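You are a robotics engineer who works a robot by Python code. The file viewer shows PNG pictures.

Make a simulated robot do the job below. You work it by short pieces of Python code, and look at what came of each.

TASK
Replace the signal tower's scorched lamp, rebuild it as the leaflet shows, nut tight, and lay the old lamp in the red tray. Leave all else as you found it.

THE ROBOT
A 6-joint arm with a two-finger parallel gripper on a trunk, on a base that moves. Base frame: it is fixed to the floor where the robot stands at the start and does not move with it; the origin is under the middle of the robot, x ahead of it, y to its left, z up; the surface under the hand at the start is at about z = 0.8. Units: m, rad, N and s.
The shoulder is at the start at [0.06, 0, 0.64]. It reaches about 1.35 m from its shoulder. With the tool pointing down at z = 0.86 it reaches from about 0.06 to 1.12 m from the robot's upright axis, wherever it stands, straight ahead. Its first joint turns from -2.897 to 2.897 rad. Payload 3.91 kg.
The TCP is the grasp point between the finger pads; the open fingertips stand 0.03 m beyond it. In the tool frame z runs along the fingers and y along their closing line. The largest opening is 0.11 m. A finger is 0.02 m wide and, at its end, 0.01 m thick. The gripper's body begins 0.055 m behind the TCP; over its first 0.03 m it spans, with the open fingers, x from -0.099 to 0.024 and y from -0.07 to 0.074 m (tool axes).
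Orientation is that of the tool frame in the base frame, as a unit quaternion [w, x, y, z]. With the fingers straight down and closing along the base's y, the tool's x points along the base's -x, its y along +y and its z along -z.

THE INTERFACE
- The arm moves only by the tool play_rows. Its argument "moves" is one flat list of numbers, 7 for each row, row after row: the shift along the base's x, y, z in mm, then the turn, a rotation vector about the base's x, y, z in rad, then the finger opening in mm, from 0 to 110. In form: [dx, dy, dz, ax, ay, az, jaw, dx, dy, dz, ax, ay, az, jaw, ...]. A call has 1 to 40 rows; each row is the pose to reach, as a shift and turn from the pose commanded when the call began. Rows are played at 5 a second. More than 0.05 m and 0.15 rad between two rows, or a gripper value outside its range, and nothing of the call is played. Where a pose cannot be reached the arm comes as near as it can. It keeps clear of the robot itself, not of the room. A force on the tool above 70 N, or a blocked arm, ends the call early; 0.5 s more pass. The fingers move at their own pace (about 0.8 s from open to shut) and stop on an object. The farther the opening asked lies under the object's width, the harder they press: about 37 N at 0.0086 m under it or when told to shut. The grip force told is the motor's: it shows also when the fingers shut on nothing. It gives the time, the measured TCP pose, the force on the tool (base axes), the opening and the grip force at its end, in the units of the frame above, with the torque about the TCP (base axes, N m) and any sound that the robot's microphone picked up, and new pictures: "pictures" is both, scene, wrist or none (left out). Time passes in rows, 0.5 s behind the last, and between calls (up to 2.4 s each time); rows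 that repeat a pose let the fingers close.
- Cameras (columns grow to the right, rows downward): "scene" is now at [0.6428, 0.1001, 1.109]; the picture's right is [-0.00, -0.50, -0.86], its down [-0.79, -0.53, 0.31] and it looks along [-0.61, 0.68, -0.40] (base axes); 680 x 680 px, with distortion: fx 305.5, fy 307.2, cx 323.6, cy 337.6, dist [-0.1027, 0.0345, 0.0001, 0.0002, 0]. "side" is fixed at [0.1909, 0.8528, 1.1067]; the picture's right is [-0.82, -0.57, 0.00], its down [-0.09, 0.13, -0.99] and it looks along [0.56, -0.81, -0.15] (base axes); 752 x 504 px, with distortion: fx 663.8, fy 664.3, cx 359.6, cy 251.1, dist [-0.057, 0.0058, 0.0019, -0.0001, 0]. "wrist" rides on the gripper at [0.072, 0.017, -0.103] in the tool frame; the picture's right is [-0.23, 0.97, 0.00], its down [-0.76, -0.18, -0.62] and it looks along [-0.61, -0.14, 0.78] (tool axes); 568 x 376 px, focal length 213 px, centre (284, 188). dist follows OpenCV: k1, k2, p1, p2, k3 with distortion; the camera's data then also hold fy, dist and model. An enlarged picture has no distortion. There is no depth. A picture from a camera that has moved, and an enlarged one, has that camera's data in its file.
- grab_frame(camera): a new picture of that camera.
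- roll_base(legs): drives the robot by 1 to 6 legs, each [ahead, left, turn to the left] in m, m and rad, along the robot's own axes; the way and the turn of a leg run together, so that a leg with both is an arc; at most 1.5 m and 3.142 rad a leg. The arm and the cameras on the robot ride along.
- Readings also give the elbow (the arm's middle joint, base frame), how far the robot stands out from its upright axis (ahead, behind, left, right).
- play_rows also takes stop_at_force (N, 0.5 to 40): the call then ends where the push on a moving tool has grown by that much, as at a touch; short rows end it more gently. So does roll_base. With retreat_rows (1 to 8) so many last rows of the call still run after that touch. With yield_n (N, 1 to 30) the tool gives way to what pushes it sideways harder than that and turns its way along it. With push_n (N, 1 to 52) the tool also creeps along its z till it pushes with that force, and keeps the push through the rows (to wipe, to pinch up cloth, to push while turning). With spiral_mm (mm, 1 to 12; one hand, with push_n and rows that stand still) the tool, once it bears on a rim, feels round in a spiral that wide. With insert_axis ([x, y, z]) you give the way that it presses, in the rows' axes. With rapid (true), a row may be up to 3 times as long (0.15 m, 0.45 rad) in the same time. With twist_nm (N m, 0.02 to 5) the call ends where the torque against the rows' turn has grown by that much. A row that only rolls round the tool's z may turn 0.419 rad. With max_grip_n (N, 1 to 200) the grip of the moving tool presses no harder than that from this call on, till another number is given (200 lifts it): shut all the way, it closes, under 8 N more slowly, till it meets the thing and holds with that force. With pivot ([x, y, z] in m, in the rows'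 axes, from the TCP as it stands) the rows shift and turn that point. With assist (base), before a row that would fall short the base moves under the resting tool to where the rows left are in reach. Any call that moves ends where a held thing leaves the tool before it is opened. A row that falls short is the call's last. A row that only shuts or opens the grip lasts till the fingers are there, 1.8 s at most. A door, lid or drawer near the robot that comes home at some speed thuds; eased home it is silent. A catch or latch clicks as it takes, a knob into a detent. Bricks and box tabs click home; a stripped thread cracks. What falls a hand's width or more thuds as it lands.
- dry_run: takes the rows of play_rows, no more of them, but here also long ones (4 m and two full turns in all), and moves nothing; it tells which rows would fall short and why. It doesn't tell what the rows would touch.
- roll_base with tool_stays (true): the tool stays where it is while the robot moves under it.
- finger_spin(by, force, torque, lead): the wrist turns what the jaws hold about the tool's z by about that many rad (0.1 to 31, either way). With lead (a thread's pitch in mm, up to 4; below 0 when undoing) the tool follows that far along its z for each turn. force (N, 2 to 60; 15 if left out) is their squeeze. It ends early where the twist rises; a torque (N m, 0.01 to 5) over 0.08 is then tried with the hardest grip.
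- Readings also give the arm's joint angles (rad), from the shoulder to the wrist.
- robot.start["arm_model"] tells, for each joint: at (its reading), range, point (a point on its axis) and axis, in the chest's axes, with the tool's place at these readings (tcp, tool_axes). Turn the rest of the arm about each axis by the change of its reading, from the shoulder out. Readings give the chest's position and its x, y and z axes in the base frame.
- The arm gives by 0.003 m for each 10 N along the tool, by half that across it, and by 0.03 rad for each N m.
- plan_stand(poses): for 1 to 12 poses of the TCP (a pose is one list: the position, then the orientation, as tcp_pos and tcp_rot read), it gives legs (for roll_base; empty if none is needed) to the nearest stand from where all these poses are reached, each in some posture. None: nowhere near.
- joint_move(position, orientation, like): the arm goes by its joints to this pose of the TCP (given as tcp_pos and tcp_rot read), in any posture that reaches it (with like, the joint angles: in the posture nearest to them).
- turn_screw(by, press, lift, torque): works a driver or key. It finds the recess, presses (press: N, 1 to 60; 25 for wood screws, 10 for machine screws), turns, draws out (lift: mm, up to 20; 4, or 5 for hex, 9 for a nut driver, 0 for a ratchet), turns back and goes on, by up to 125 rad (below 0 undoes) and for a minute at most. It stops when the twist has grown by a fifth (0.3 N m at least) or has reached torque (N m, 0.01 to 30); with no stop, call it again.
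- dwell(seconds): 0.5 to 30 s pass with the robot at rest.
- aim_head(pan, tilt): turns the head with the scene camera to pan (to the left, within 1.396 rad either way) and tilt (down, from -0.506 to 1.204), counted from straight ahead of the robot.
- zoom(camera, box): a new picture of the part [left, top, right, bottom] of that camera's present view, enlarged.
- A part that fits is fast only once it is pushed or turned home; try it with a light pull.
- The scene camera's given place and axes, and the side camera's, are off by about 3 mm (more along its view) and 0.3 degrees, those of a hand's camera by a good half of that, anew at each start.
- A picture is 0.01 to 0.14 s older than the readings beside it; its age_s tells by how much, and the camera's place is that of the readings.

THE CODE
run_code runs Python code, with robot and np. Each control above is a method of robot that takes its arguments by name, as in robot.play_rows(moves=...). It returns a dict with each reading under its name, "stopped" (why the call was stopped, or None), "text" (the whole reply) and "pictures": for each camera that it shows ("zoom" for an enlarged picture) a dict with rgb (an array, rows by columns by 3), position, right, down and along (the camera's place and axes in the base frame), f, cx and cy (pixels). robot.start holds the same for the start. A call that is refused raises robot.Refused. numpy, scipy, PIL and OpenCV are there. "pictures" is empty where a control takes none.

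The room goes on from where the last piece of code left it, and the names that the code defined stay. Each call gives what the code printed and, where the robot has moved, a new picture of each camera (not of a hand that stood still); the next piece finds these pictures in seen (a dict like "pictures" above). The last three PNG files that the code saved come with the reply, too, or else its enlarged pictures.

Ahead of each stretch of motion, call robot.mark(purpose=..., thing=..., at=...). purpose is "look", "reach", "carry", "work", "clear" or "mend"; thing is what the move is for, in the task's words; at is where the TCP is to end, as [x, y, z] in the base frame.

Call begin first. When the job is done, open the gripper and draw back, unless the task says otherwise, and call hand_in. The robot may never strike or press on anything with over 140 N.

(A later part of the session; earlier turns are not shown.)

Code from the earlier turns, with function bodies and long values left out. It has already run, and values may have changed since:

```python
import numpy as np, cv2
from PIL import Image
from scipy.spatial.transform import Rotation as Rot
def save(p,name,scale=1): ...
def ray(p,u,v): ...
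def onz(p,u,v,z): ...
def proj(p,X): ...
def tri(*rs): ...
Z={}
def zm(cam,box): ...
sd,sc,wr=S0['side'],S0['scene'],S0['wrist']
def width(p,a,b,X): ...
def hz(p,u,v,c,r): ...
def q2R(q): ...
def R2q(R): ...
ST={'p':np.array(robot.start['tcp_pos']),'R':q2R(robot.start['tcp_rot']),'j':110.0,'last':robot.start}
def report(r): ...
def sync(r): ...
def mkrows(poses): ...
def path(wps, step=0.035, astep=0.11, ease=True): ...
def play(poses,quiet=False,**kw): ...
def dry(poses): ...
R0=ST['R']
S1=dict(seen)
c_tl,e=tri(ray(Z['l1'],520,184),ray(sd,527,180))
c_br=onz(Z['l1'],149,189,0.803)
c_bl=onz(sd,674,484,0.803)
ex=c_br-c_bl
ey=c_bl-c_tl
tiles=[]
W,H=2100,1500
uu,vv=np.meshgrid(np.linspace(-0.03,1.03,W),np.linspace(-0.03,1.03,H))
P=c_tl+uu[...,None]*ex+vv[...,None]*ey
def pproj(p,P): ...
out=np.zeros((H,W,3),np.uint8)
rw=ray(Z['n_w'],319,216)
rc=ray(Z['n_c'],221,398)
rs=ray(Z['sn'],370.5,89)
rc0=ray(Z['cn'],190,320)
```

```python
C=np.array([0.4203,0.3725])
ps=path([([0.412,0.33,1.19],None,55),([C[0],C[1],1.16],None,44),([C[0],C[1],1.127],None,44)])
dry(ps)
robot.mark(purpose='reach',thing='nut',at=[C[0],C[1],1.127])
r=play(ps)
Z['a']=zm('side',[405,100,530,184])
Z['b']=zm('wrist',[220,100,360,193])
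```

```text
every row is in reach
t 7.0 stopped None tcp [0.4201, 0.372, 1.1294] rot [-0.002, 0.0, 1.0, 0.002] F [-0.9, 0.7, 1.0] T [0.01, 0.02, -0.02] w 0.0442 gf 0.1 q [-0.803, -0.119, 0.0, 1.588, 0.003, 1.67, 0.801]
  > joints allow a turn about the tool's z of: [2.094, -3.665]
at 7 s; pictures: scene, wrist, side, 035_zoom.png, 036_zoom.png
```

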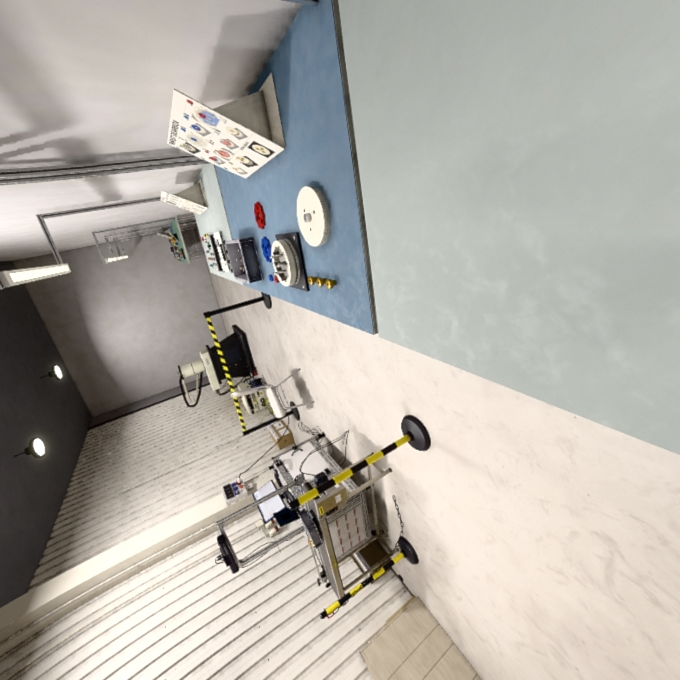

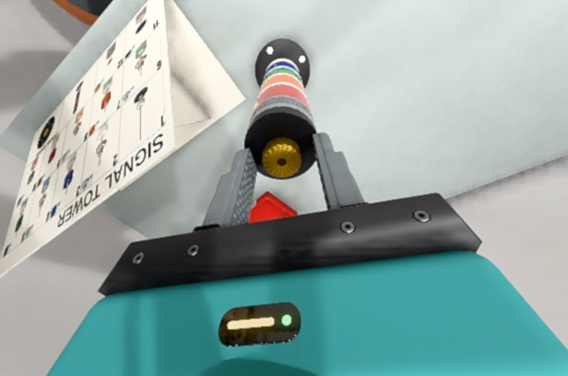

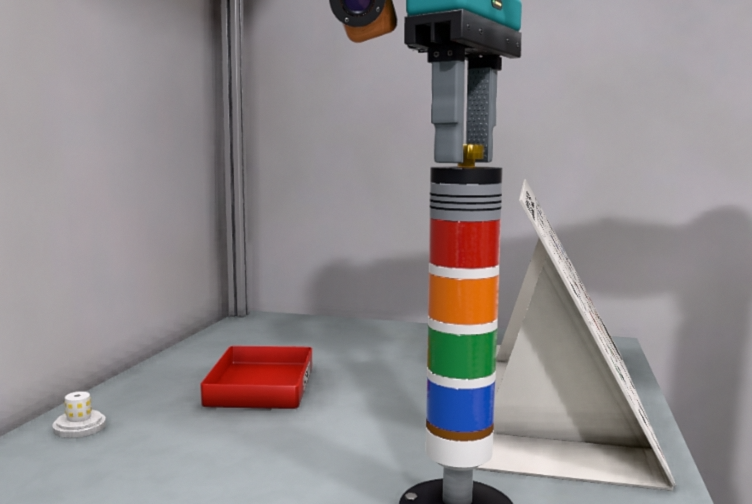

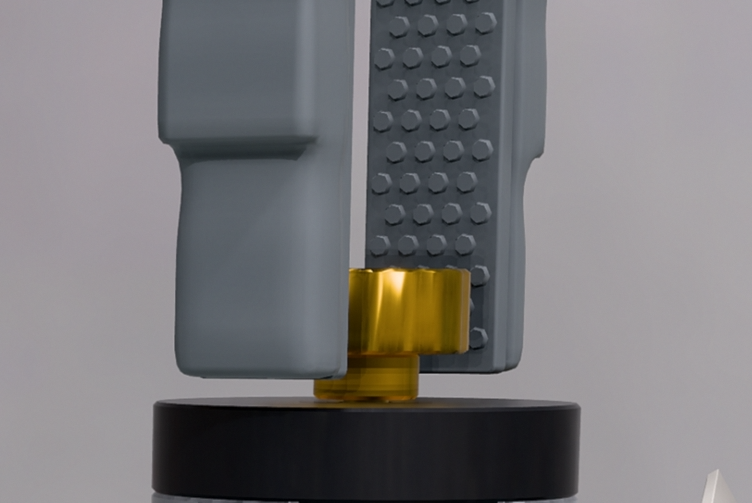

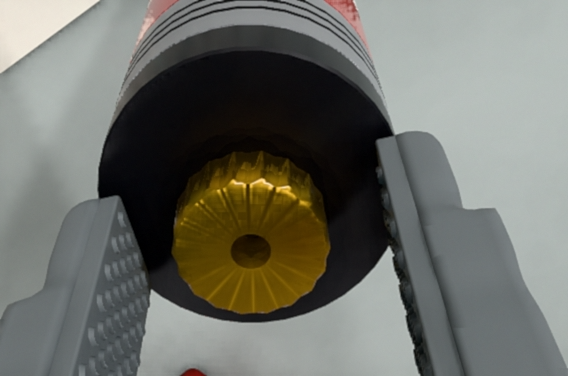

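```python
from PIL import ImageDraw
def overlay(p,pts,name,lines=None,scale=1.5):
    im=Image.fromarray(p['rgb']).resize((int(p['rgb'].shape[1]*scale),int(p['rgb'].shape[0]*scale)),Image.LANCZOS);d=ImageDraw.Draw(im)
    if len(pts):
      for u,v in proj(p,np.array(pts))*scale: d.ellipse([u-2,v-2,u+2,v+2],fill=(255,0,255))
    for L in (lines or []):
        d.line([tuple(x) for x in (proj(p,np.array(L))*scale)],fill=(0,255,0),width=1)
    im.save(name)
def circ(c,z,r,n=48): 
    a=np.linspace(0,2*np.pi,n+1); return np.c_[c[0]+r*np.cos(a),c[1]+r*np.sin(a),np.full(n+1,z)]
print(Z['b']['position'],Z['b']['along'],seen['wrist']['position'],seen['scene']['position'])
r=robot.dwell(seconds=0.5);report(r)
Pm=np.array(r['tcp_pos']);Rm=q2R(r['tcp_rot']);w=r['gripper_width']/2
L=[]
for s in (1,-1):
    L.append(Pm+Rm.apply([[.01,s*w,0],[.01,s*w,.03],[-.01,s*w,.03],[-.01,s*w,0],[-.01,s*w,.03],[-.01,s*(w+.01),.03],[.01,s*(w+.01),.03],[.01,s*w,.03]]))
L+=[circ(C,1.110,.013),circ(C,1.092,.028)]
Z['a']=zm('side',[405,100,530,184]);Z['b']=zm('wrist',[220,100,360,193])
overlay(Z['a'],[],'oa.png',L);overlay(Z['b'],[],'ob.png',L,2)
for z in (1.108,1.11,1.112):print(onz(Z['b'],251,251,z))
print(tri(ray(Z['b'],251,251),rw))
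```

```text
[0.348  0.3894 1.2331] [ 0.6031 -0.1382 -0.7855] [0.348  0.3894 1.2331] [0.4701 0.4473 1.2153]
t 7.5 stopped None tcp [0.4201, 0.3719, 1.1295] rot [-0.002, 0.0, 1.0, 0.001] F [-0.5, 0.8, 0.2] T [0.03, -0.01, 0.03] w 0.0442 gf 0.0 q [-0.803, -0.119, 0.0, 1.588, 0.003, 1.67, 0.801]
  > mean force: [-0.29, 0.05, -0.06]
[0.42193921 0.3709259  1.108     ]
[0.42075967 0.37121942 1.11      ]
[0.41958013 0.37151293 1.112     ]
(array([0.42025137, 0.3712753 , 1.11011211]), [np.float64(0.00038103375643853586), np.float64(0.00038103375643853575)])
at 7 s; pictures: scene, wrist, side, oa.png, ob.png
```

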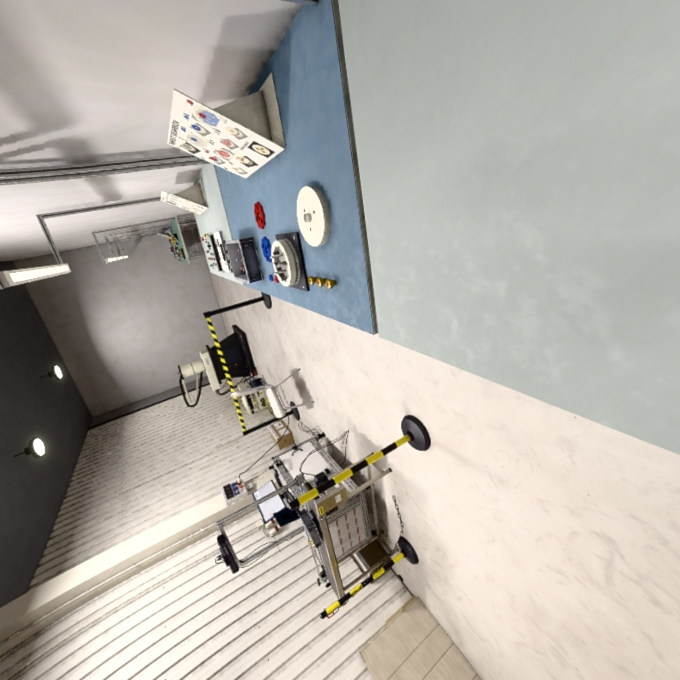

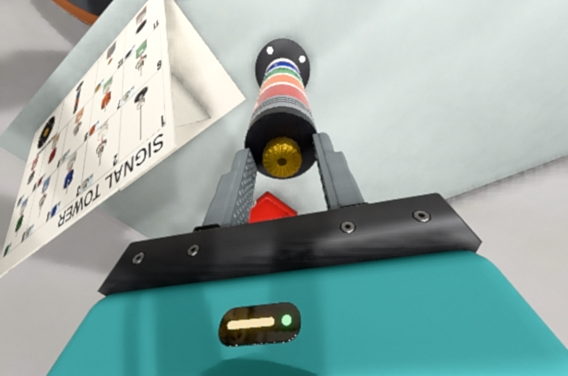

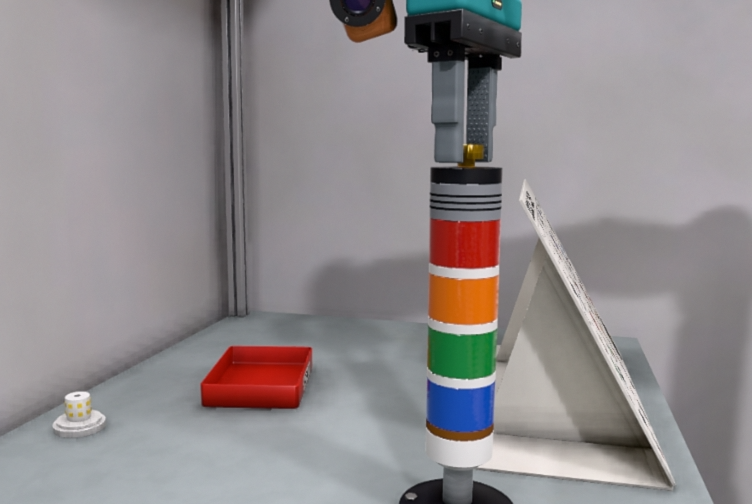

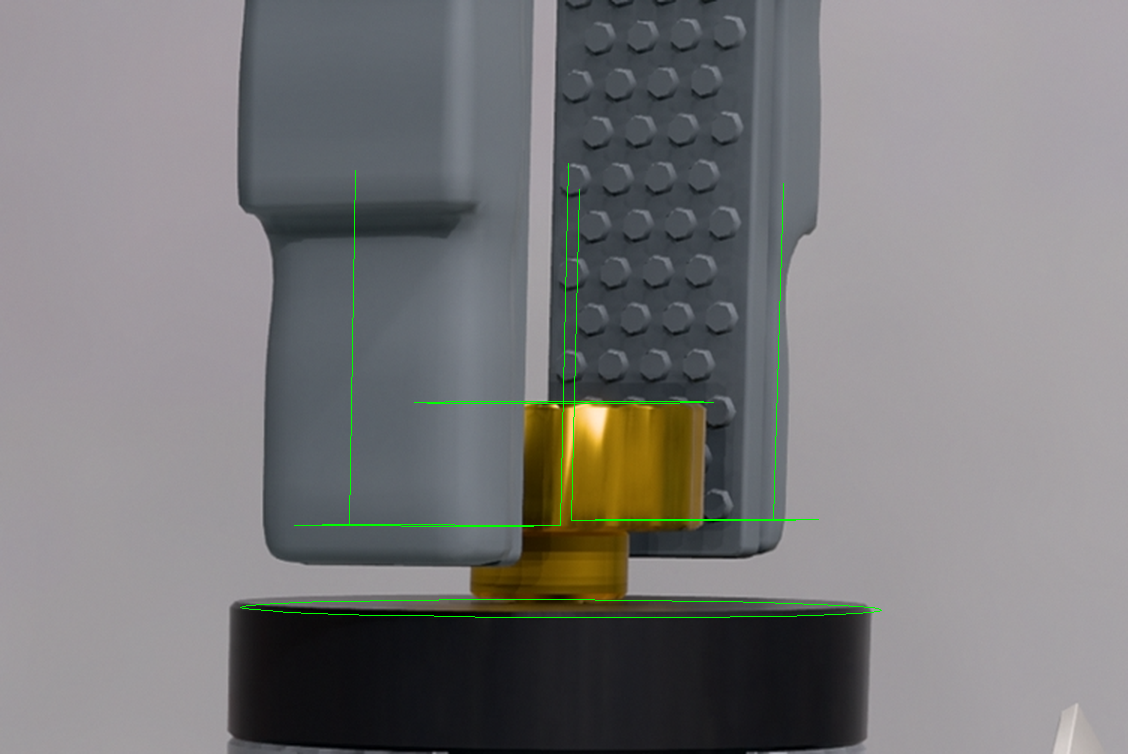

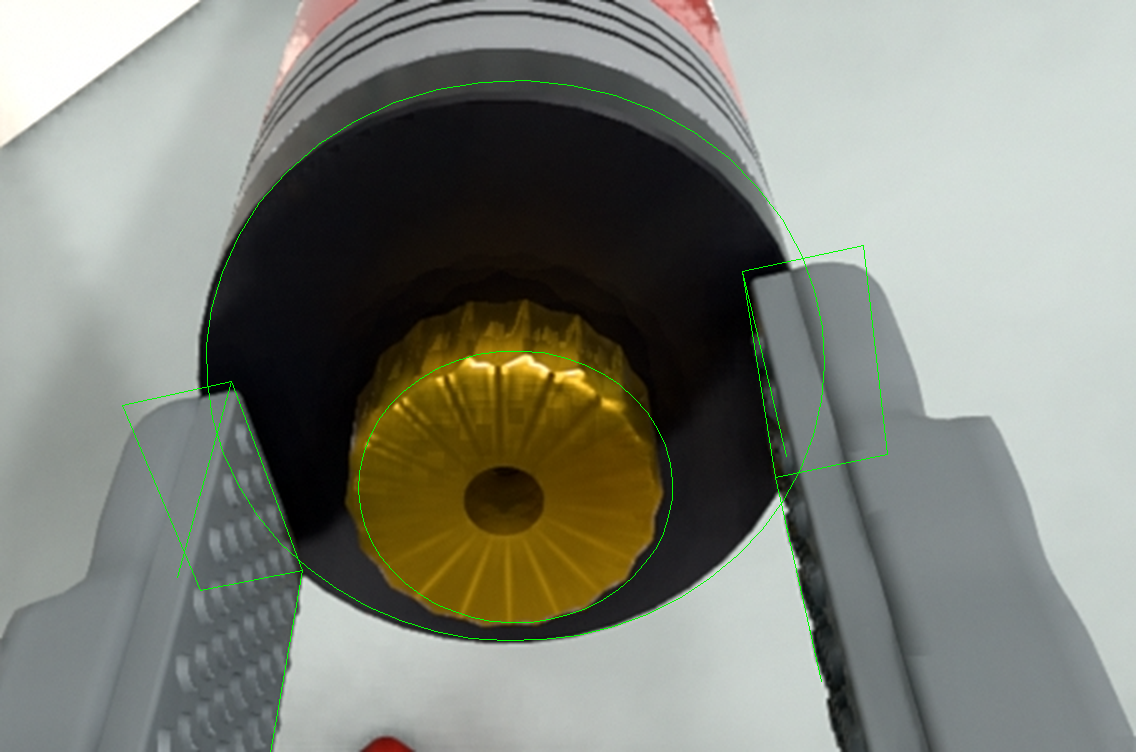

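```python
robot.mark(purpose='work',thing='nut',at=[0.4184,0.3716,1.1295])
r=play([(ST['p']+[-0.0017,-0.0003,0],ST['R'],34)])
r=robot.finger_spin(by=-6.3,force=20,torque=1.5,lead=-1.0);report(r);sync(r);ST['j']=r['gripper_width']*1000
Z['a']=zm('side',[405,100,530,184]);Z['b']=zm('wrist',[220,100,360,193])
```

```text
t 8.2 stopped None tcp [0.4186, 0.3729, 1.1287] rot [-0.003, 0.0, 1.0, 0.001] F [0.2, 0.0, -0.6] T [0.02, 0.04, -0.01] w 0.0339 gf 0.0 q [-0.803, -0.12, 0.0, 1.59, 0.003, 1.672, 0.803]
  > joints allow a turn about the tool's z of: [2.094, -3.665]
t 31.3 stopped None tcp [0.419, 0.373, 1.1288] rot [0.001, 1.0, 0.008, -0.002] F [-0.5, -0.1, -0.2] T [-0.01, -0.02, 0.03] w 0.0383 gf 0.0 q [-0.805, -0.119, 0.0, 1.588, 0.002, 1.674, -2.354]
  > mean force: [-0.28, -0.22, 0.29]
  > fingers rolled: -6.301
  > strokes: 3
at 31 s; pictures: scene, wrist, side, 044_zoom.png, 045_zoom.png
```

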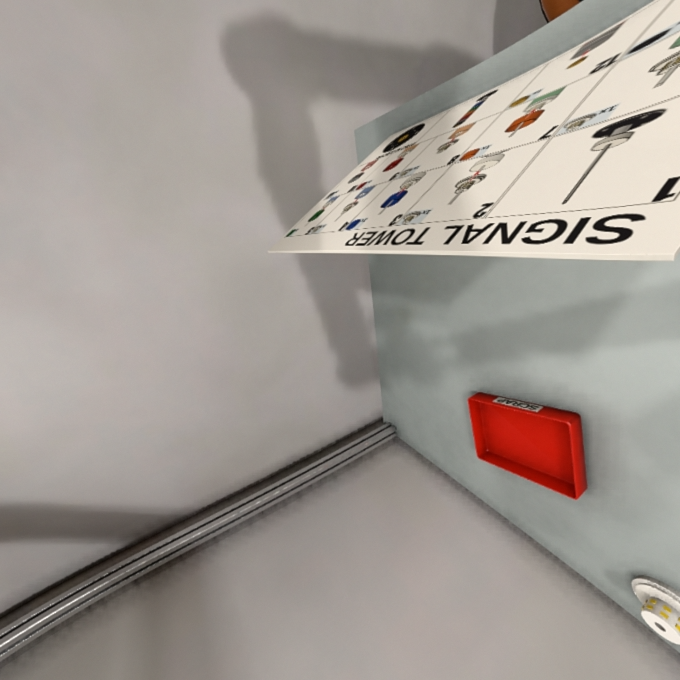

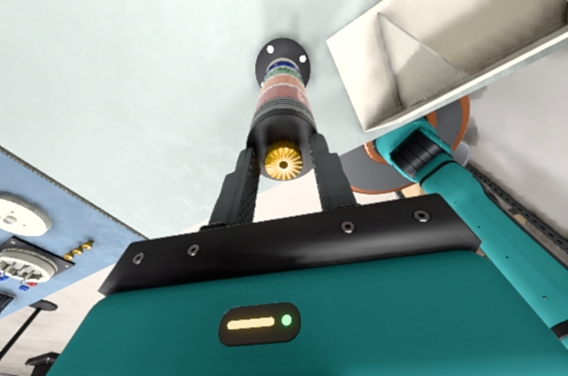

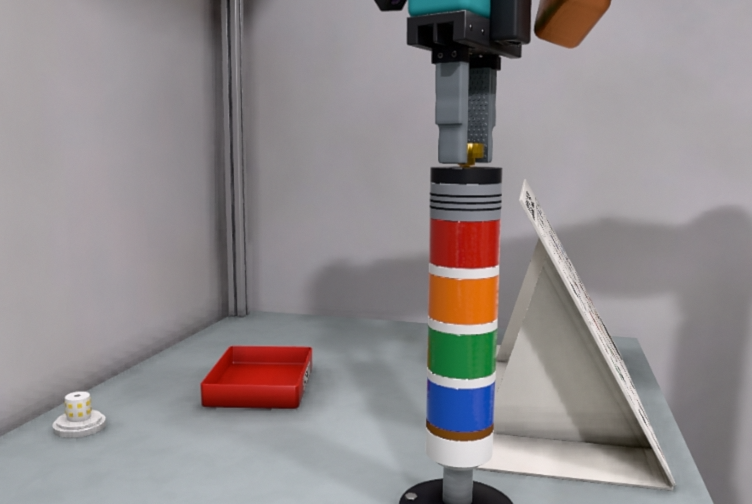

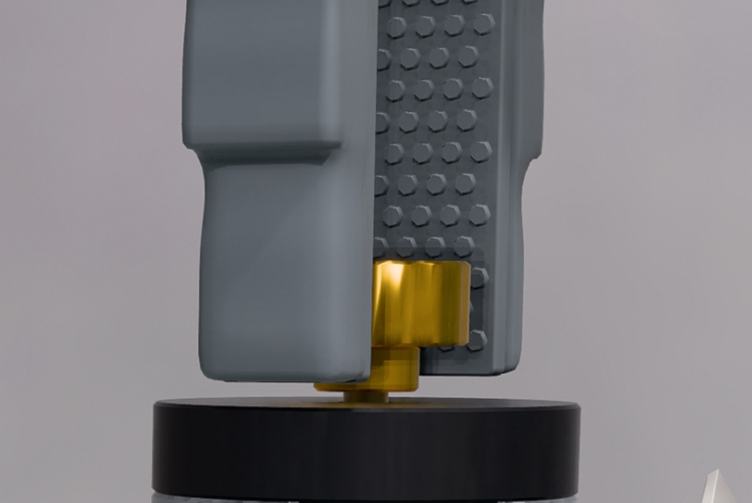

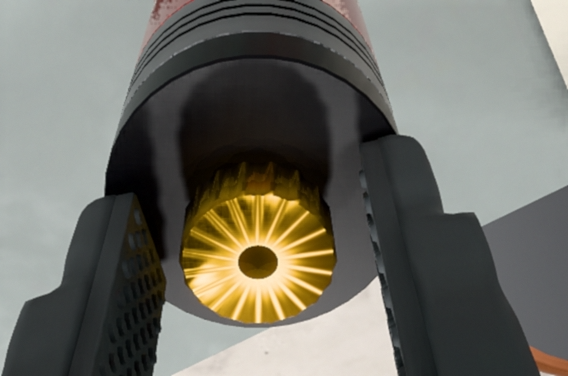

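```python
S2=dict(seen)
rw2=ray(Z['b'],258,261.5)
for z in (1.112,1.113,1.114,1.115,1.116):print(z,onz(Z['b'],258,261.5,z))
Z['l2']=zm('scene',[270,150,420,300])
Z['sp2']=zm('scene',[566,550,680,664])
Z['tr2']=zm('scene',[455,370,595,510])
```

```text
1.112 [0.41671993 0.37290253 1.112     ]
1.113 [0.41734237 0.37276951 1.113     ]
1.114 [0.41796482 0.37263648 1.114     ]
1.115 [0.41858726 0.37250346 1.115     ]
1.116 [0.41920971 0.37237044 1.116     ]
at 31 s; pictures: 047_zoom.png, 048_zoom.png, 049_zoom.png
```

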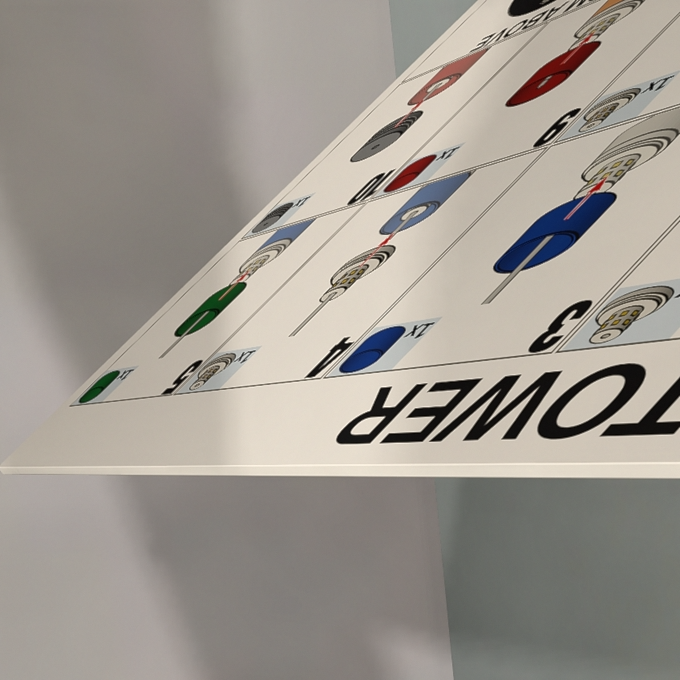

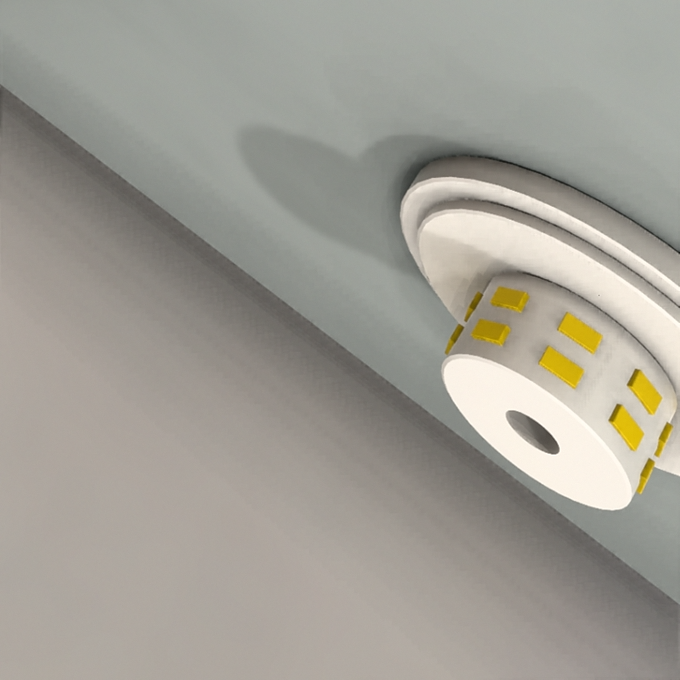

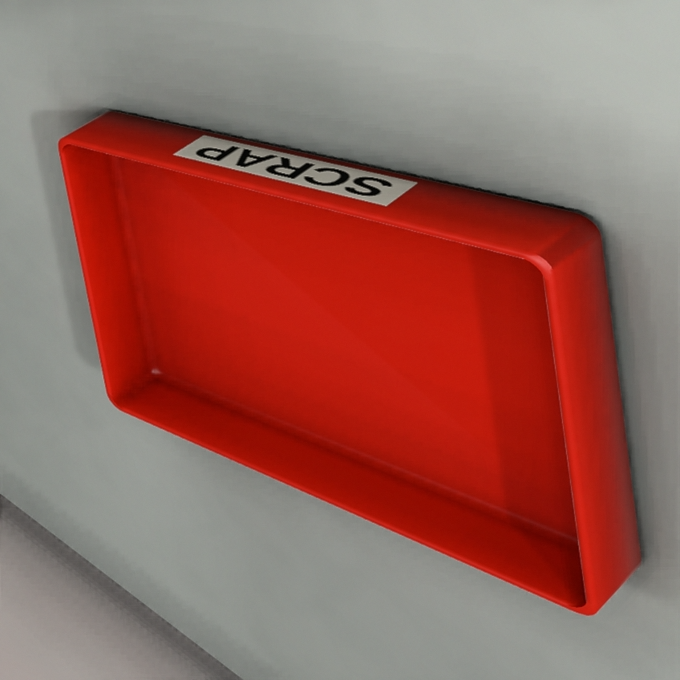

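```python
C=np.array([0.4185,0.3722])
r=robot.finger_spin(by=-31,force=15,torque=0.5,lead=-1.0);report(r);sync(r);ST['j']=r['gripper_width']*1000
Z['a']=zm('side',[405,100,530,184]);Z['b']=zm('wrist',[220,100,360,193])
```

```text
t 100.0 stopped None tcp [0.4176, 0.3716, 1.1309] rot [-0.001, 0.996, 0.094, 0.0] F [0.5, -0.7, -0.2] T [0.03, 0.02, 0.01] w 0.0384 gf 0.1 q [-0.805, -0.12, 0.0, 1.587, 0.0, 1.672, -2.525]
  > mean force: [-0.53, 0.12, 0.07]
  > fingers rolled: -15.882
  > strokes: 6
at 100 s; pictures: scene, wrist, side, 051_zoom.png, 052_zoom.png
```

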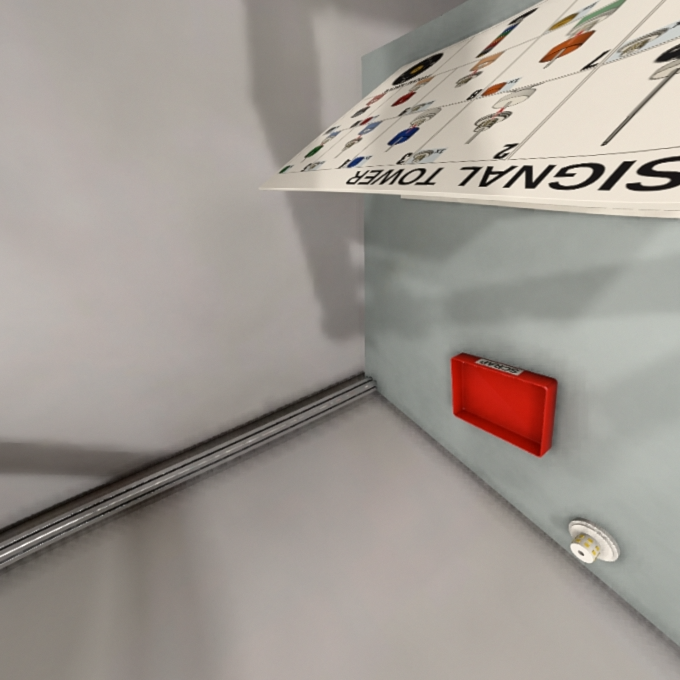

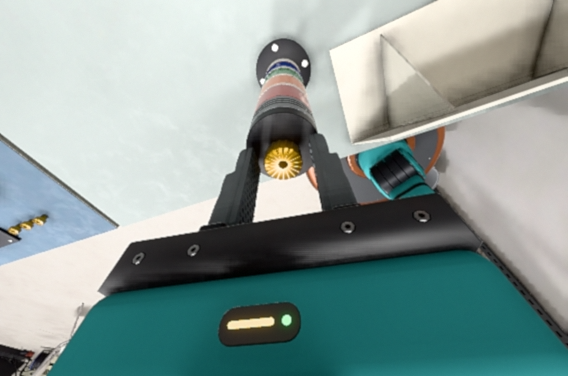

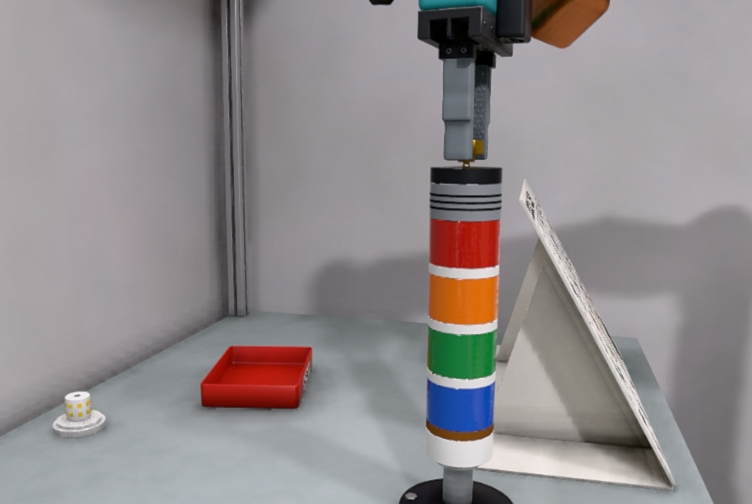

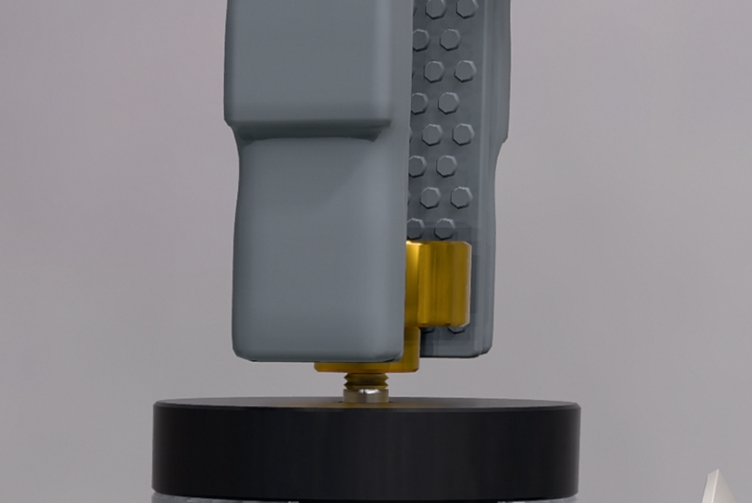

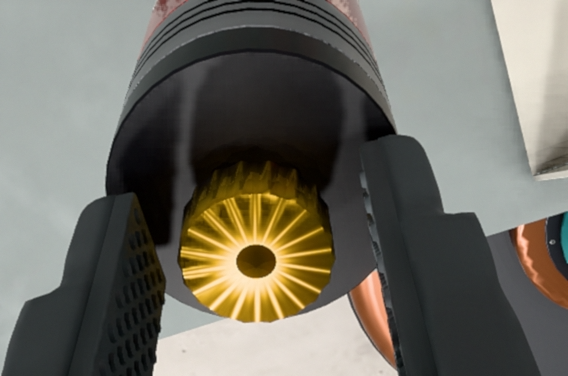

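```python
print(r['text'])
r=robot.finger_spin(by=-31,force=15,lead=-1.0);report(r);sync(r);ST['j']=r['gripper_width']*1000
Z['a']=zm('side',[405,100,530,184]);Z['b']=zm('wrist',[220,100,360,193])
```

```text
time: 100.0
tcp_pos: [0.4176, 0.3716, 1.1309]
tcp_rot: [-0.001, 0.996, 0.094, 0.0]
contact_force: [0.5, -0.7, -0.2]
mean force: [-0.53, 0.12, 0.07]
ft_torque: [0.03, 0.02, 0.01]
gripper_width: 0.0384
grip_force: 0.1
joint angles: [-0.805, -0.12, 0.0, 1.587, 0.0, 1.672, -2.525]
elbow: [0.0442, -0.0195, 1.2335]
robot x, y, heading: [-0.0036, -0.0027, 0.001]
stands out: [0.52, 0.305, 0.433, 0.305]
chest position: [0.0605, 0.0007, 0.6396]
chest axes: [[1.0, 0.0, -0.0019], [0.0, 1.0, -0.001], [0.0019, 0.001, 1.0]]
head pan, tilt: [1.044, 0.66]
fingers rolled: -15.882
strokes: 6
t 116.8 stopped it has come off its thread and is still held tcp [0.4192, 0.3728, 1.1375] rot [0.0, 0.996, 0.09, -0.002] F [-0.6, -0.1, 0.4] T [0.02, -0.03, -0.02] w 0.024 gf 13.9 q [-0.803, -0.117, 0.0, 1.571, 0.002, 1.688, -2.522]
  > fingers rolled: -3.142
  > strokes: 2
  > stopped: it has come off its thread and is still held
at 117 s; pictures: scene, wrist, side, 055_zoom.png, 056_zoom.png
```

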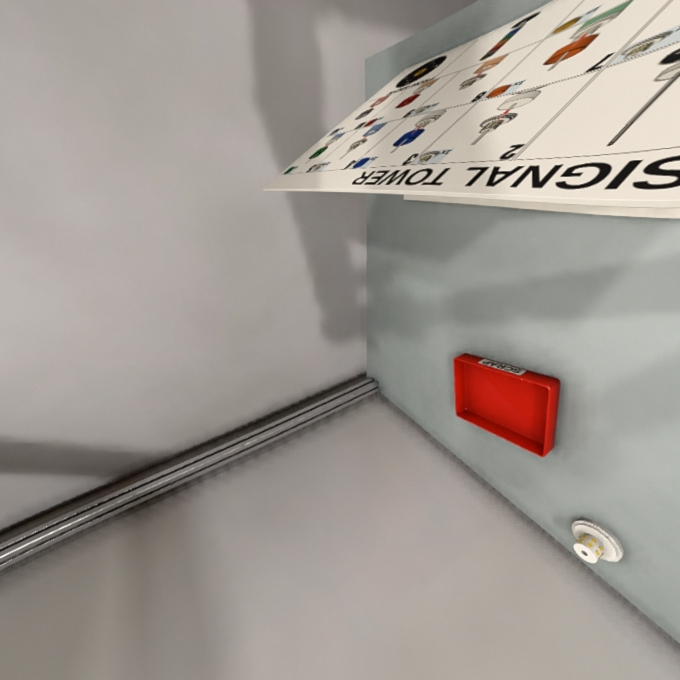

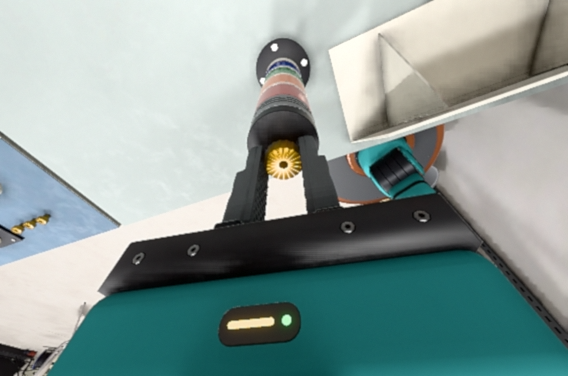

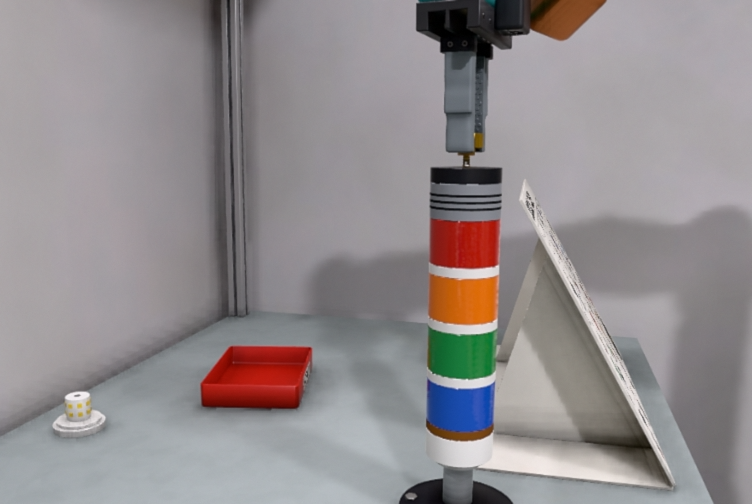

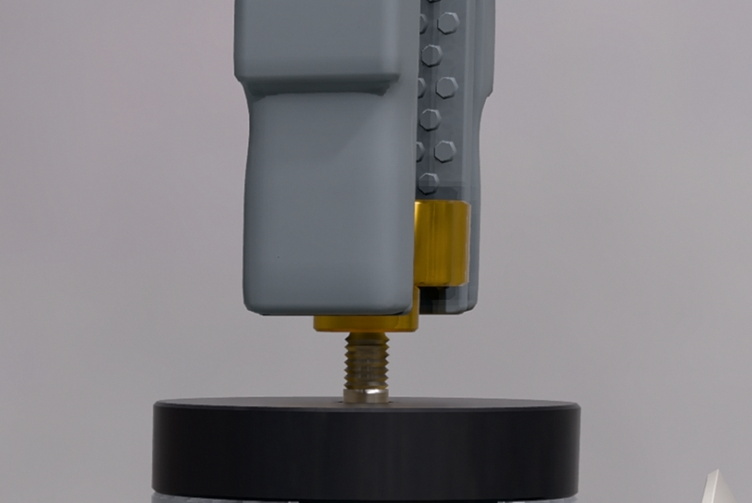

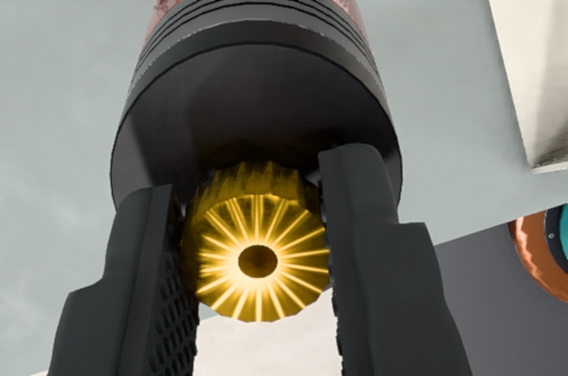

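```python
from scipy.optimize import least_squares
NUT_OFF=dict(p=ST['p'].copy(),R=ST['R'])
AM=robot.start['arm_model'];CH=np.array([0.061,0.0005,0.6394])
q0=np.array(AM['at']);PT=np.array(AM['point']);AX=np.array(AM['axis']);RG=np.array(AM['range']);JI=[0,1,3,4,5,6]
T0=np.array(AM['tool_axes']).T; Rch=Rot.from_rotvec([0,0.002,0]).as_matrix()
def fk(q):
    Rm=np.eye(3);t=np.zeros(3);Ts={}
    for i in JI:
        a=AX[i]/np.linalg.norm(AX[i]);Ri=Rot.from_rotvec(a*(q[i]-q0[i])).as_matrix()
        t=t+Rm@(PT[i]-Ri@PT[i]);Rm=Rm@Ri;Ts[i]=(Rch@Rm,Rch@t+CH)
    R_,t_=Ts[6]
    return R_@np.array(AM['tcp'])+t_,R_@T0,Ts
def ik(p,R,qs):
    Rm=R.as_matrix()
    def f(x):
        q=np.zeros(7);q[JI]=x;pp,RR,_=fk(q)
        return np.r_[pp-p,0.2*Rot.from_matrix(RR@Rm.T).as_rotvec()]
    x0=np.clip(np.array(qs)[JI],RG[JI,0]+1e-4,RG[JI,1]-1e-4)
    s=least_squares(f,x0,bounds=(RG[JI,0],RG[JI,1]));q=np.zeros(7);q[JI]=s.x
    return q,np.linalg.norm(s.fun)
qq=np.array(ST['last']['joint angles']);print(fk(qq)[0],ST['p'])
U=np.array([0.944,0.33,0]);U/=np.linalg.norm(U);V=np.array([-U[1],U[0],0]);ZT=0.802
def uv(u,v,z=ZT): return U*u+V*v+[0,0,z]
# obstacle clouds
a,b=np.meshgrid(np.linspace(0,1,43),np.linspace(0,1,32))
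LEAF=(c_tl+[0.002,0,0.003]+a[...,None]*ex+b[...,None]*ey).reshape(-1,3)
def cyl(c,z0,z1,r):
    return np.vstack([circ(c,z,r,12) for z in np.linspace(z0,z1,max(2,int((z1-z0)/0.008)))])
def armspheres(q):
    p,Rm,Ts=fk(q);S=[]
    def seg(i,a,b,r0,r1,n):
        R_,t_=Ts[i]
        for s in np.linspace(0,1,n):S.append(np.r_[R_@(np.array(a)*(1-s)+np.array(b)*s)+t_,r0*(1-s)+r1*s])
    seg(1,PT[1],PT[3],.075,.065,12);seg(3,PT[3],PT[4],.065,.052,6);seg(4,PT[4],PT[5],.047,.045,16);seg(5,PT[5],PT[6],.05,.04,4)
    return np.array(S)
def clear(S,cloud): 
    d=np.linalg.norm(S[:,None,:3]-cloud[None],axis=2)-S[:,None,3]; return d.min()
TOW=cyl(C,0.81,1.096,0.028)
print('spare',tri(ray(Z['sp2'],533,432),ray(sd,78,395)))
for nm,px in [('a',(59,143)),('b',(552,262)),('c',(595,617)),('d',(108,403))]:
    X=onz(Z['tr2'],*px,0.832);print('tray',nm,X,X@U,X@V)
for xy in [(0.6,0.42),(0.66,0.40),(0.7,0.38),(0.62,0.52),(0.55,0.58),(0.5,0.58),(0.45,0.55),(0.45,0.62),(0.55,0.65),(0.68,0.52),(.7,.55)]:
    p=np.array([*xy,0.835]);q,e=ik(p,R0,[-.8,0,0,1.6,0,1.5,.8]);S=armspheres(q)
    print(xy,'uv',round(p@U,3),round(p@V,3),'err %.4f'%e,'leaf %.3f tower %.3f'%(clear(S,LEAF),clear(S,TOW)),proj(sd,[[*xy,0.8],[*xy,1.0]]).round().tolist())
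```

```text
[0.41635953 0.37106357 1.13910129] [0.4192 0.3728 1.1375]
spare (array([0.85317907, 0.45264137, 0.83279771]), [np.float64(0.0012829174401147367), np.float64(0.0012829174401147426)])
tray a [0.76527532 0.13496569 0.832     ] 0.7669447751114233 -0.12513099026774085
tray b [0.6777297  0.26766162 0.832     ] 0.728092064113877 0.029021245929932975
tray c [0.77566826 0.32895977 0.832     ] 0.8407724255518888 0.054566515691614255
tray d [0.86231031 0.19562176 0.832     ] 0.8785602991422968 -0.09989365789630333
(0.6, 0.42) uv 0.705 0.198 err 0.0000 leaf 0.012 tower 0.003 [[265.0, 475.0], [260.0, 268.0]]
(0.66, 0.4) uv 0.755 0.16 err 0.0000 leaf 0.024 tower 0.042 [[235.0, 451.0], [229.0, 259.0]]
(0.7, 0.38) uv 0.786 0.128 err 0.0000 leaf 0.030 tower 0.068 [[222.0, 435.0], [216.0, 253.0]]
(0.62, 0.52) uv 0.757 0.286 err 0.0000 leaf 0.038 tower -0.016 [[168.0, 515.0], [155.0, 284.0]]
(0.55, 0.58) uv 0.711 0.366 err 0.0000 leaf 0.073 tower -0.016 [[166.0, 581.0], [150.0, 311.0]]
(0.5, 0.58) uv 0.663 0.383 err 0.0000 leaf 0.090 tower -0.002 [[214.0, 609.0], [201.0, 322.0]]
(0.45, 0.55) uv 0.606 0.371 err 0.0000 leaf 0.096 tower 0.006 [[299.0, 613.0], [294.0, 324.0]]
(0.45, 0.62) uv 0.629 0.437 err 0.0000 leaf 0.124 tower 0.038 [[223.0, 679.0], [208.0, 352.0]]
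(0.55, 0.65) uv 0.734 0.432 err 0.0000 leaf 0.084 tower 0.005 [[79.0, 637.0], [52.0, 335.0]]
(0.68, 0.52) uv 0.814 0.266 err 0.0000 leaf 0.027 tower 0.000 [[124.0, 493.0], [110.0, 276.0]]
(0.7, 0.55) uv 0.842 0.288 err 0.0000 leaf 0.015 tower -0.004 [[82.0, 501.0], [65.0, 279.0]]
at 117 s; pictures: none, as the robot has not moved
```

```python
def Ryaw(yaw,phi=90): # heading yaw, tool z pitched phi below horizontal
    return Rot.from_euler('z',yaw,degrees=True)*Rot.from_euler('y',-(90-phi),degrees=True)*R0
HS=[[0,y,z,0.024] for y in np.linspace(-.052,.052,5) for z in (-.075,-.1,-.12)]+[[0.072,0.017,-0.103,0.028],[0.085,0.02,-0.125,0.028],[0.05,0.01,-0.14,0.02]]
HEAD=[[-0.0505,0.0746,-0.0867,0.03],[-0.08,0.045,-0.1,0.045],[-0.11,0.01,-0.12,0.045],[-0.06,0,-0.14,0.025]]
def handspheres(p,R,j):
    H=np.array(HS+HEAD+[[0,s*(j/2000+0.008),z,0.011] for s in(1,-1) for z in (0.02,0,-.02,-.04)])
    return np.c_[p+R.apply(H[:,:3]),H[:,3]]
def check(poses,obs,qs=None,verbose=False):
    q=np.array(ST['last']['joint angles']) if qs is None else qs;res={};emax=0;Q=[]
    for i,(p,R,j) in enumerate(poses):
        q,e=ik(p,R,q);emax=max(emax,e);Q.append(q)
        A=armspheres(q);H=handspheres(p,R,j)
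        for n,c in obs.items():
            for nm,S in(('arm',A),('hand',H[:-8]),('fing',H[-8:])):
                d=clear(S,c);k=nm+'-'+n
                if k not in res or d<res[k][0]:res[k]=(round(d,3),i)
        for k,d in(('hand-table',(H[:-8,2]-H[:-8,3]).min()-ZT),('wall',1.013-(H[:,:3]@U+H[:,3]).max())):
            if k not in res or d<res[k][0]:res[k]=(round(d,3),i)
    Q=np.array(Q)
    print('rows',len(poses),'ikerr %.4f'%emax,{k:(float(v[0]),v[1]) for k,v in res.items()})
    print(' qend',Q[-1].round(2),'min|q5| %.2f'%np.abs(Q[:,5]).min(),'max dq %.2f'%(np.abs(np.diff(Q,axis=0)).max() if len(Q)>1 else 0))
    return Q[-1]
def down(dz,step=0.001,j=None):
    n=int(round(abs(dz)/step));return [(ST['p']+[0,0,-dz*(i+1)/n],ST['R'],ST['j'] if j is None else j) for i in range(n)]
NP=np.array([0.44,0.63]);ST['j']=0
p=ST['p']
ps=path([(p+[0,0,0.02],Ryaw(190),0),([0.423,0.42,1.175],Ryaw(165),0),([0.436,0.59,1.10],Ryaw(90),0),([*NP,0.93],Ryaw(50),0),([*NP,0.842],Ryaw(45),0)],astep=0.13)
check(ps,{'leaf':LEAF,'tower':TOW});dry(ps)
robot.mark(purpose='carry',thing='nut',at=[*NP,0.834])
r=play(ps,max_grip_n=20)
r=play(down(0.014),stop_at_force=2.5)
Z['a']=zm('wrist',[220,100,360,193])
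```

```text
rows 25 ikerr 0.0000 {'arm-leaf': (0.133, 24), 'hand-leaf': (0.129, 0), 'fing-leaf': (0.096, 0), 'arm-tower': (0.049, 24), 'hand-tower': (0.104, 0), 'fing-tower': (0.028, 0), 'hand-table': (0.091, 24), 'wall': (0.25, 24)}
 qend [-1.03  0.28  0.    1.65  0.    1.21  0.24] min|q5| 1.21 max dq 0.14
every row is in reach
t 122.3 stopped None tcp [0.4398, 0.6277, 0.8415] rot [-0.003, -0.385, 0.923, -0.001] F [0.0, -0.1, -0.9] T [-0.01, -0.02, 0.02] w 0.0242 gf 18.1 q [-1.028, 0.271, 0.0, 1.658, 0.002, 1.213, 0.239]
  > joints allow a turn about the tool's z of: [2.618, -3.142]
t 125.3 stopped stopped in row 12: the force on the tool changed by as much as was asked; the commanded pose now lies on the row's line, as far along as the tool got tcp [0.4398, 0.6302, 0.8323] rot [-0.003, -0.385, 0.923, -0.001] F [-0.1, -0.3, -0.5] T [0.02, -0.03, 0.01] w 0.0242 gf 18.7 q [-1.028, 0.276, 0.0, 1.669, 0.002, 1.197, 0.239]
  > joints allow a turn about the tool's z of: [2.618, -3.142]
  > stopped in row 12: the force on the tool changed by as much as was asked; the commanded pose now lies on the row's line, as far along as the tool got
at 125 s; pictures: scene, wrist, side, 061_zoom.png
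```

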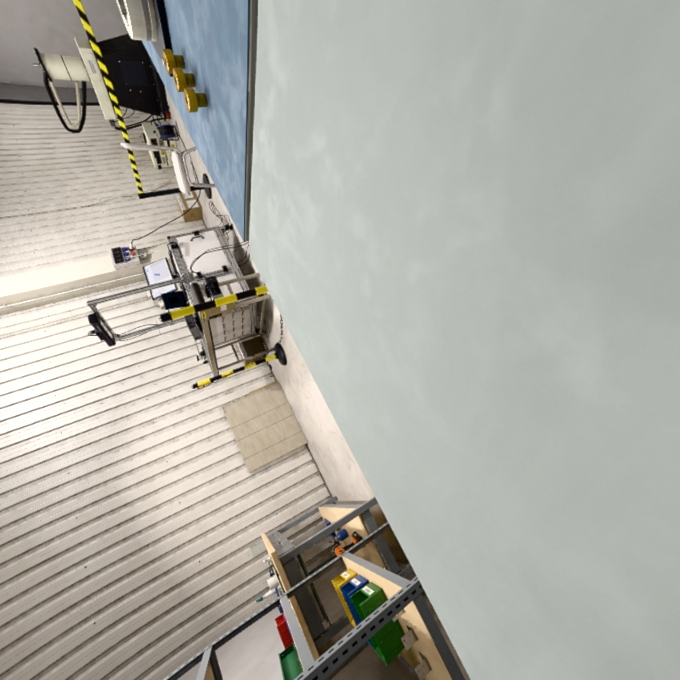

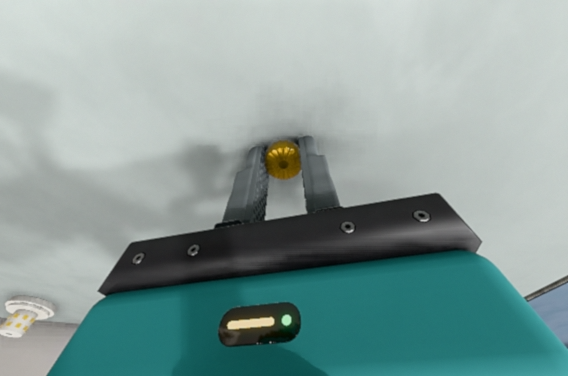

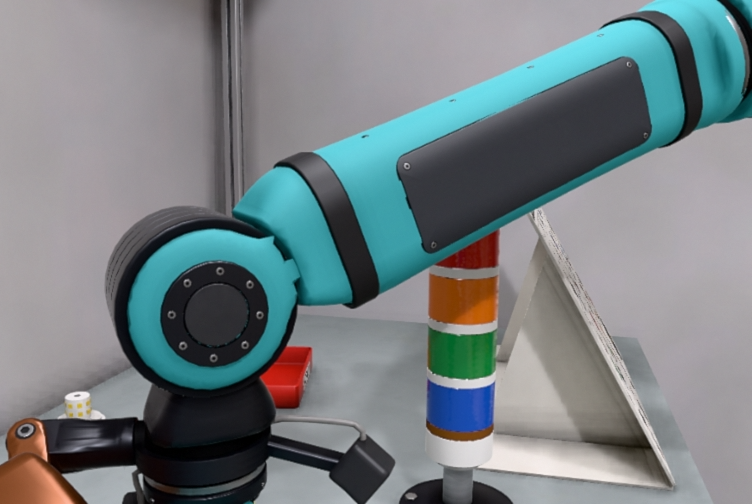

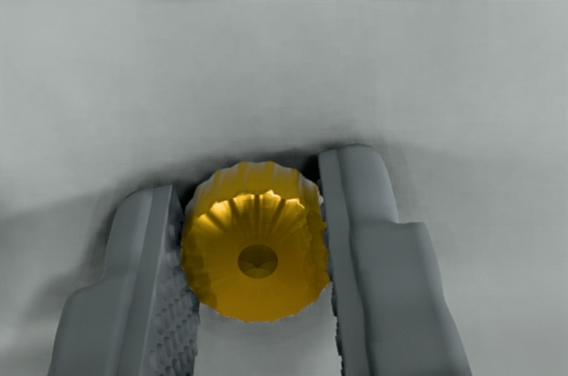

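```python
ZT=0.800
NUT_SET=dict(p=ST['p'].copy(),R=ST['R'])
robot.mark(purpose='clear',thing='nut',at=[*NP,0.975])
p=ST['p']
ps=[(p,ST['R'],40)]
r=play(ps,quiet=True)
ps=path([(p+[0,0,0.04],None,50),([*NP,0.975],None,80)])
r=play(ps)
S3=dict(seen);Hs=robot.grab_frame(camera='side')['pictures']['side'];Hp=np.array(r['tcp_pos']);HR=q2R(r['tcp_rot'])
Z['a']=zm('wrist',[230,40,340,113])
```

```text
t 127.9 stopped None tcp [0.4417, 0.6293, 0.9756] rot [-0.001, -0.384, 0.923, 0.0] F [-0.7, 0.1, 0.3] T [-0.04, 0.0, 0.01] w 0.0803 gf 0.2 q [-1.028, 0.234, 0.0, 1.461, 0.0, 1.445, 0.239]
  > joints allow a turn about the tool's z of: [2.618, -3.142]
at 128 s; pictures: scene, wrist, side, 066_zoom.png
```

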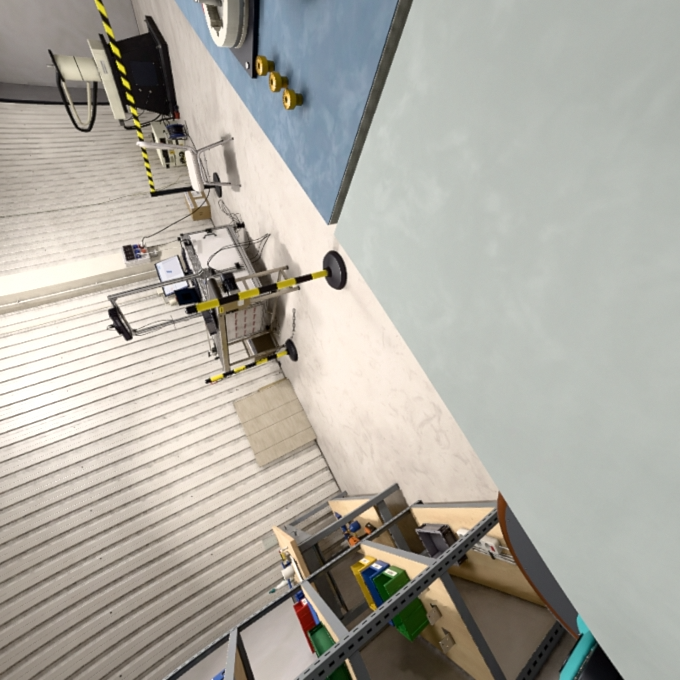

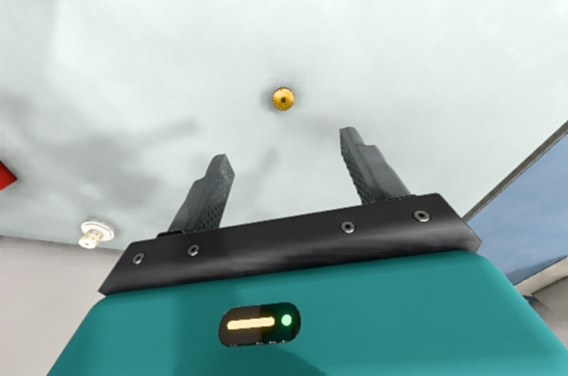

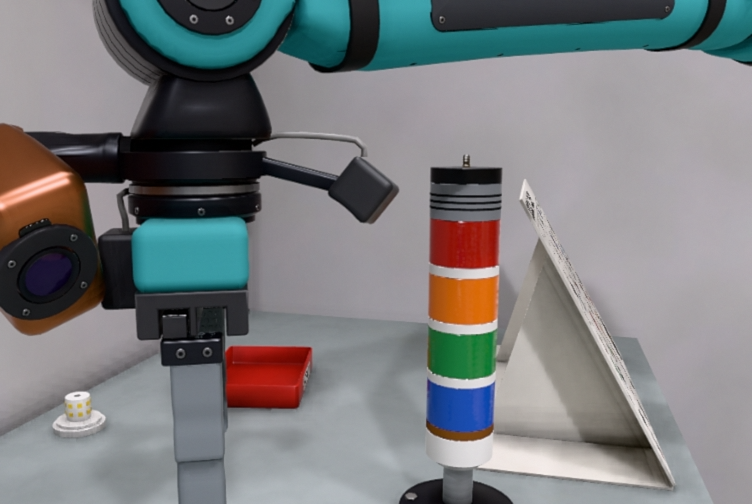

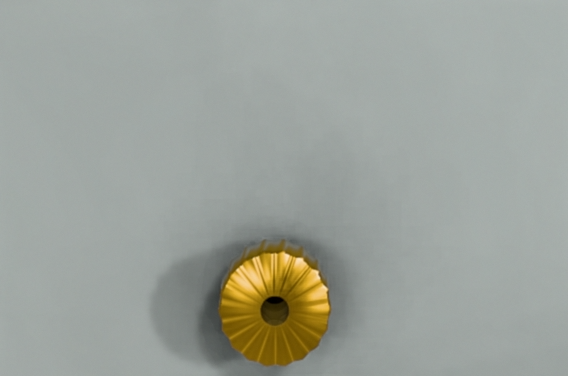

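```python
print('nut on table',onz(Z['a'],274.5,311,0.818))
SOFF=np.array([-0.8221,-0.5693,0])*0.0026+[0,0,0.0033]   # side camera -> robot frame near the tower
def toolpt(p,u,v,P,R,y):
    o,d=ray(p,u,v);o=R.inv().apply(o+SOFF-P);d=R.inv().apply(d);return (o+d*(y-o[1])/d[1]).round(4)
for n,px,y in [('wcam tip',(399,190),0.025),('wcam low',(368,223),0.025),('wcam top',(358,156),0.025),('wcam in',(330,193),.025),('body r',(248,333),0.066),('body l',(137,338),0.066),('teal top',(248,222),0.06),('box',(101,305),0.03),('box top',(100,235),0.03),('ring',(262,195),0.0),('bracket',(60,133),0.0),('bracket',(100,181),0.0),('lens',(47,272),0.075),('head low',(30,335),0.06),('head top',(10,125),0.02),('wrist',(95,0),0)]:
    print(n,toolpt(Hs,*px,Hp,HR,y))
for y in (0,0.01,0.02):print('pivot',toolpt(sd,24,431,NUT_SET['p'],NUT_SET['R'],y))
c=S3['scene'];print(HR.inv().apply(c['position']-Hp),HR.inv().apply(c['along']),HR.inv().apply(c['right']),HR.inv().apply(c['down']))
L=[[Hp+HR.apply([x,0,z]) for z in (0.03,-0.2)] for x in np.arange(-.15,.101,.05)]+[[Hp+HR.apply([x,0,z]) for x in (-.15,.1)] for z in np.arange(-.2,.01,.05)]
overlay(Hs,[],'hand.png',[np.array(l)-SOFF for l in L])
```

```text
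nut on table [0.44098924 0.63043743 0.818     ]
wcam tip [ 0.0978  0.025  -0.1145]
wcam low [ 0.0826  0.025  -0.0989]
wcam top [ 0.0778  0.025  -0.1308]
wcam in [ 0.0643  0.025  -0.1135]
body r [ 0.0239  0.066  -0.0589]
body l [-0.0206  0.066  -0.0591]
teal top [ 0.0252  0.06   -0.1044]
box [-0.0411  0.03   -0.0652]
box top [-0.0396  0.03   -0.097 ]
ring [ 0.0334  0.     -0.1114]
bracket [-0.0613  0.     -0.1425]
bracket [-0.0442  0.     -0.1195]
lens [-0.0509  0.075  -0.0889]
head low [-0.0634  0.06   -0.0608]
head top [-0.0775  0.02   -0.1457]
wrist [-0.0424  0.     -0.2041]
pivot [-0.0879 -0.     -0.1398]
pivot [-0.0846  0.01   -0.144 ]
pivot [-0.0813  0.02   -0.1481]
[-0.04920113  0.07539368  0.05706717] [0.61403067 0.68283627 0.39595973] [ 0.00293611 -0.50354673  0.86392019] [ 0.78930534 -0.52926896 -0.3112494 ]
at 128 s; pictures: hand.png
```

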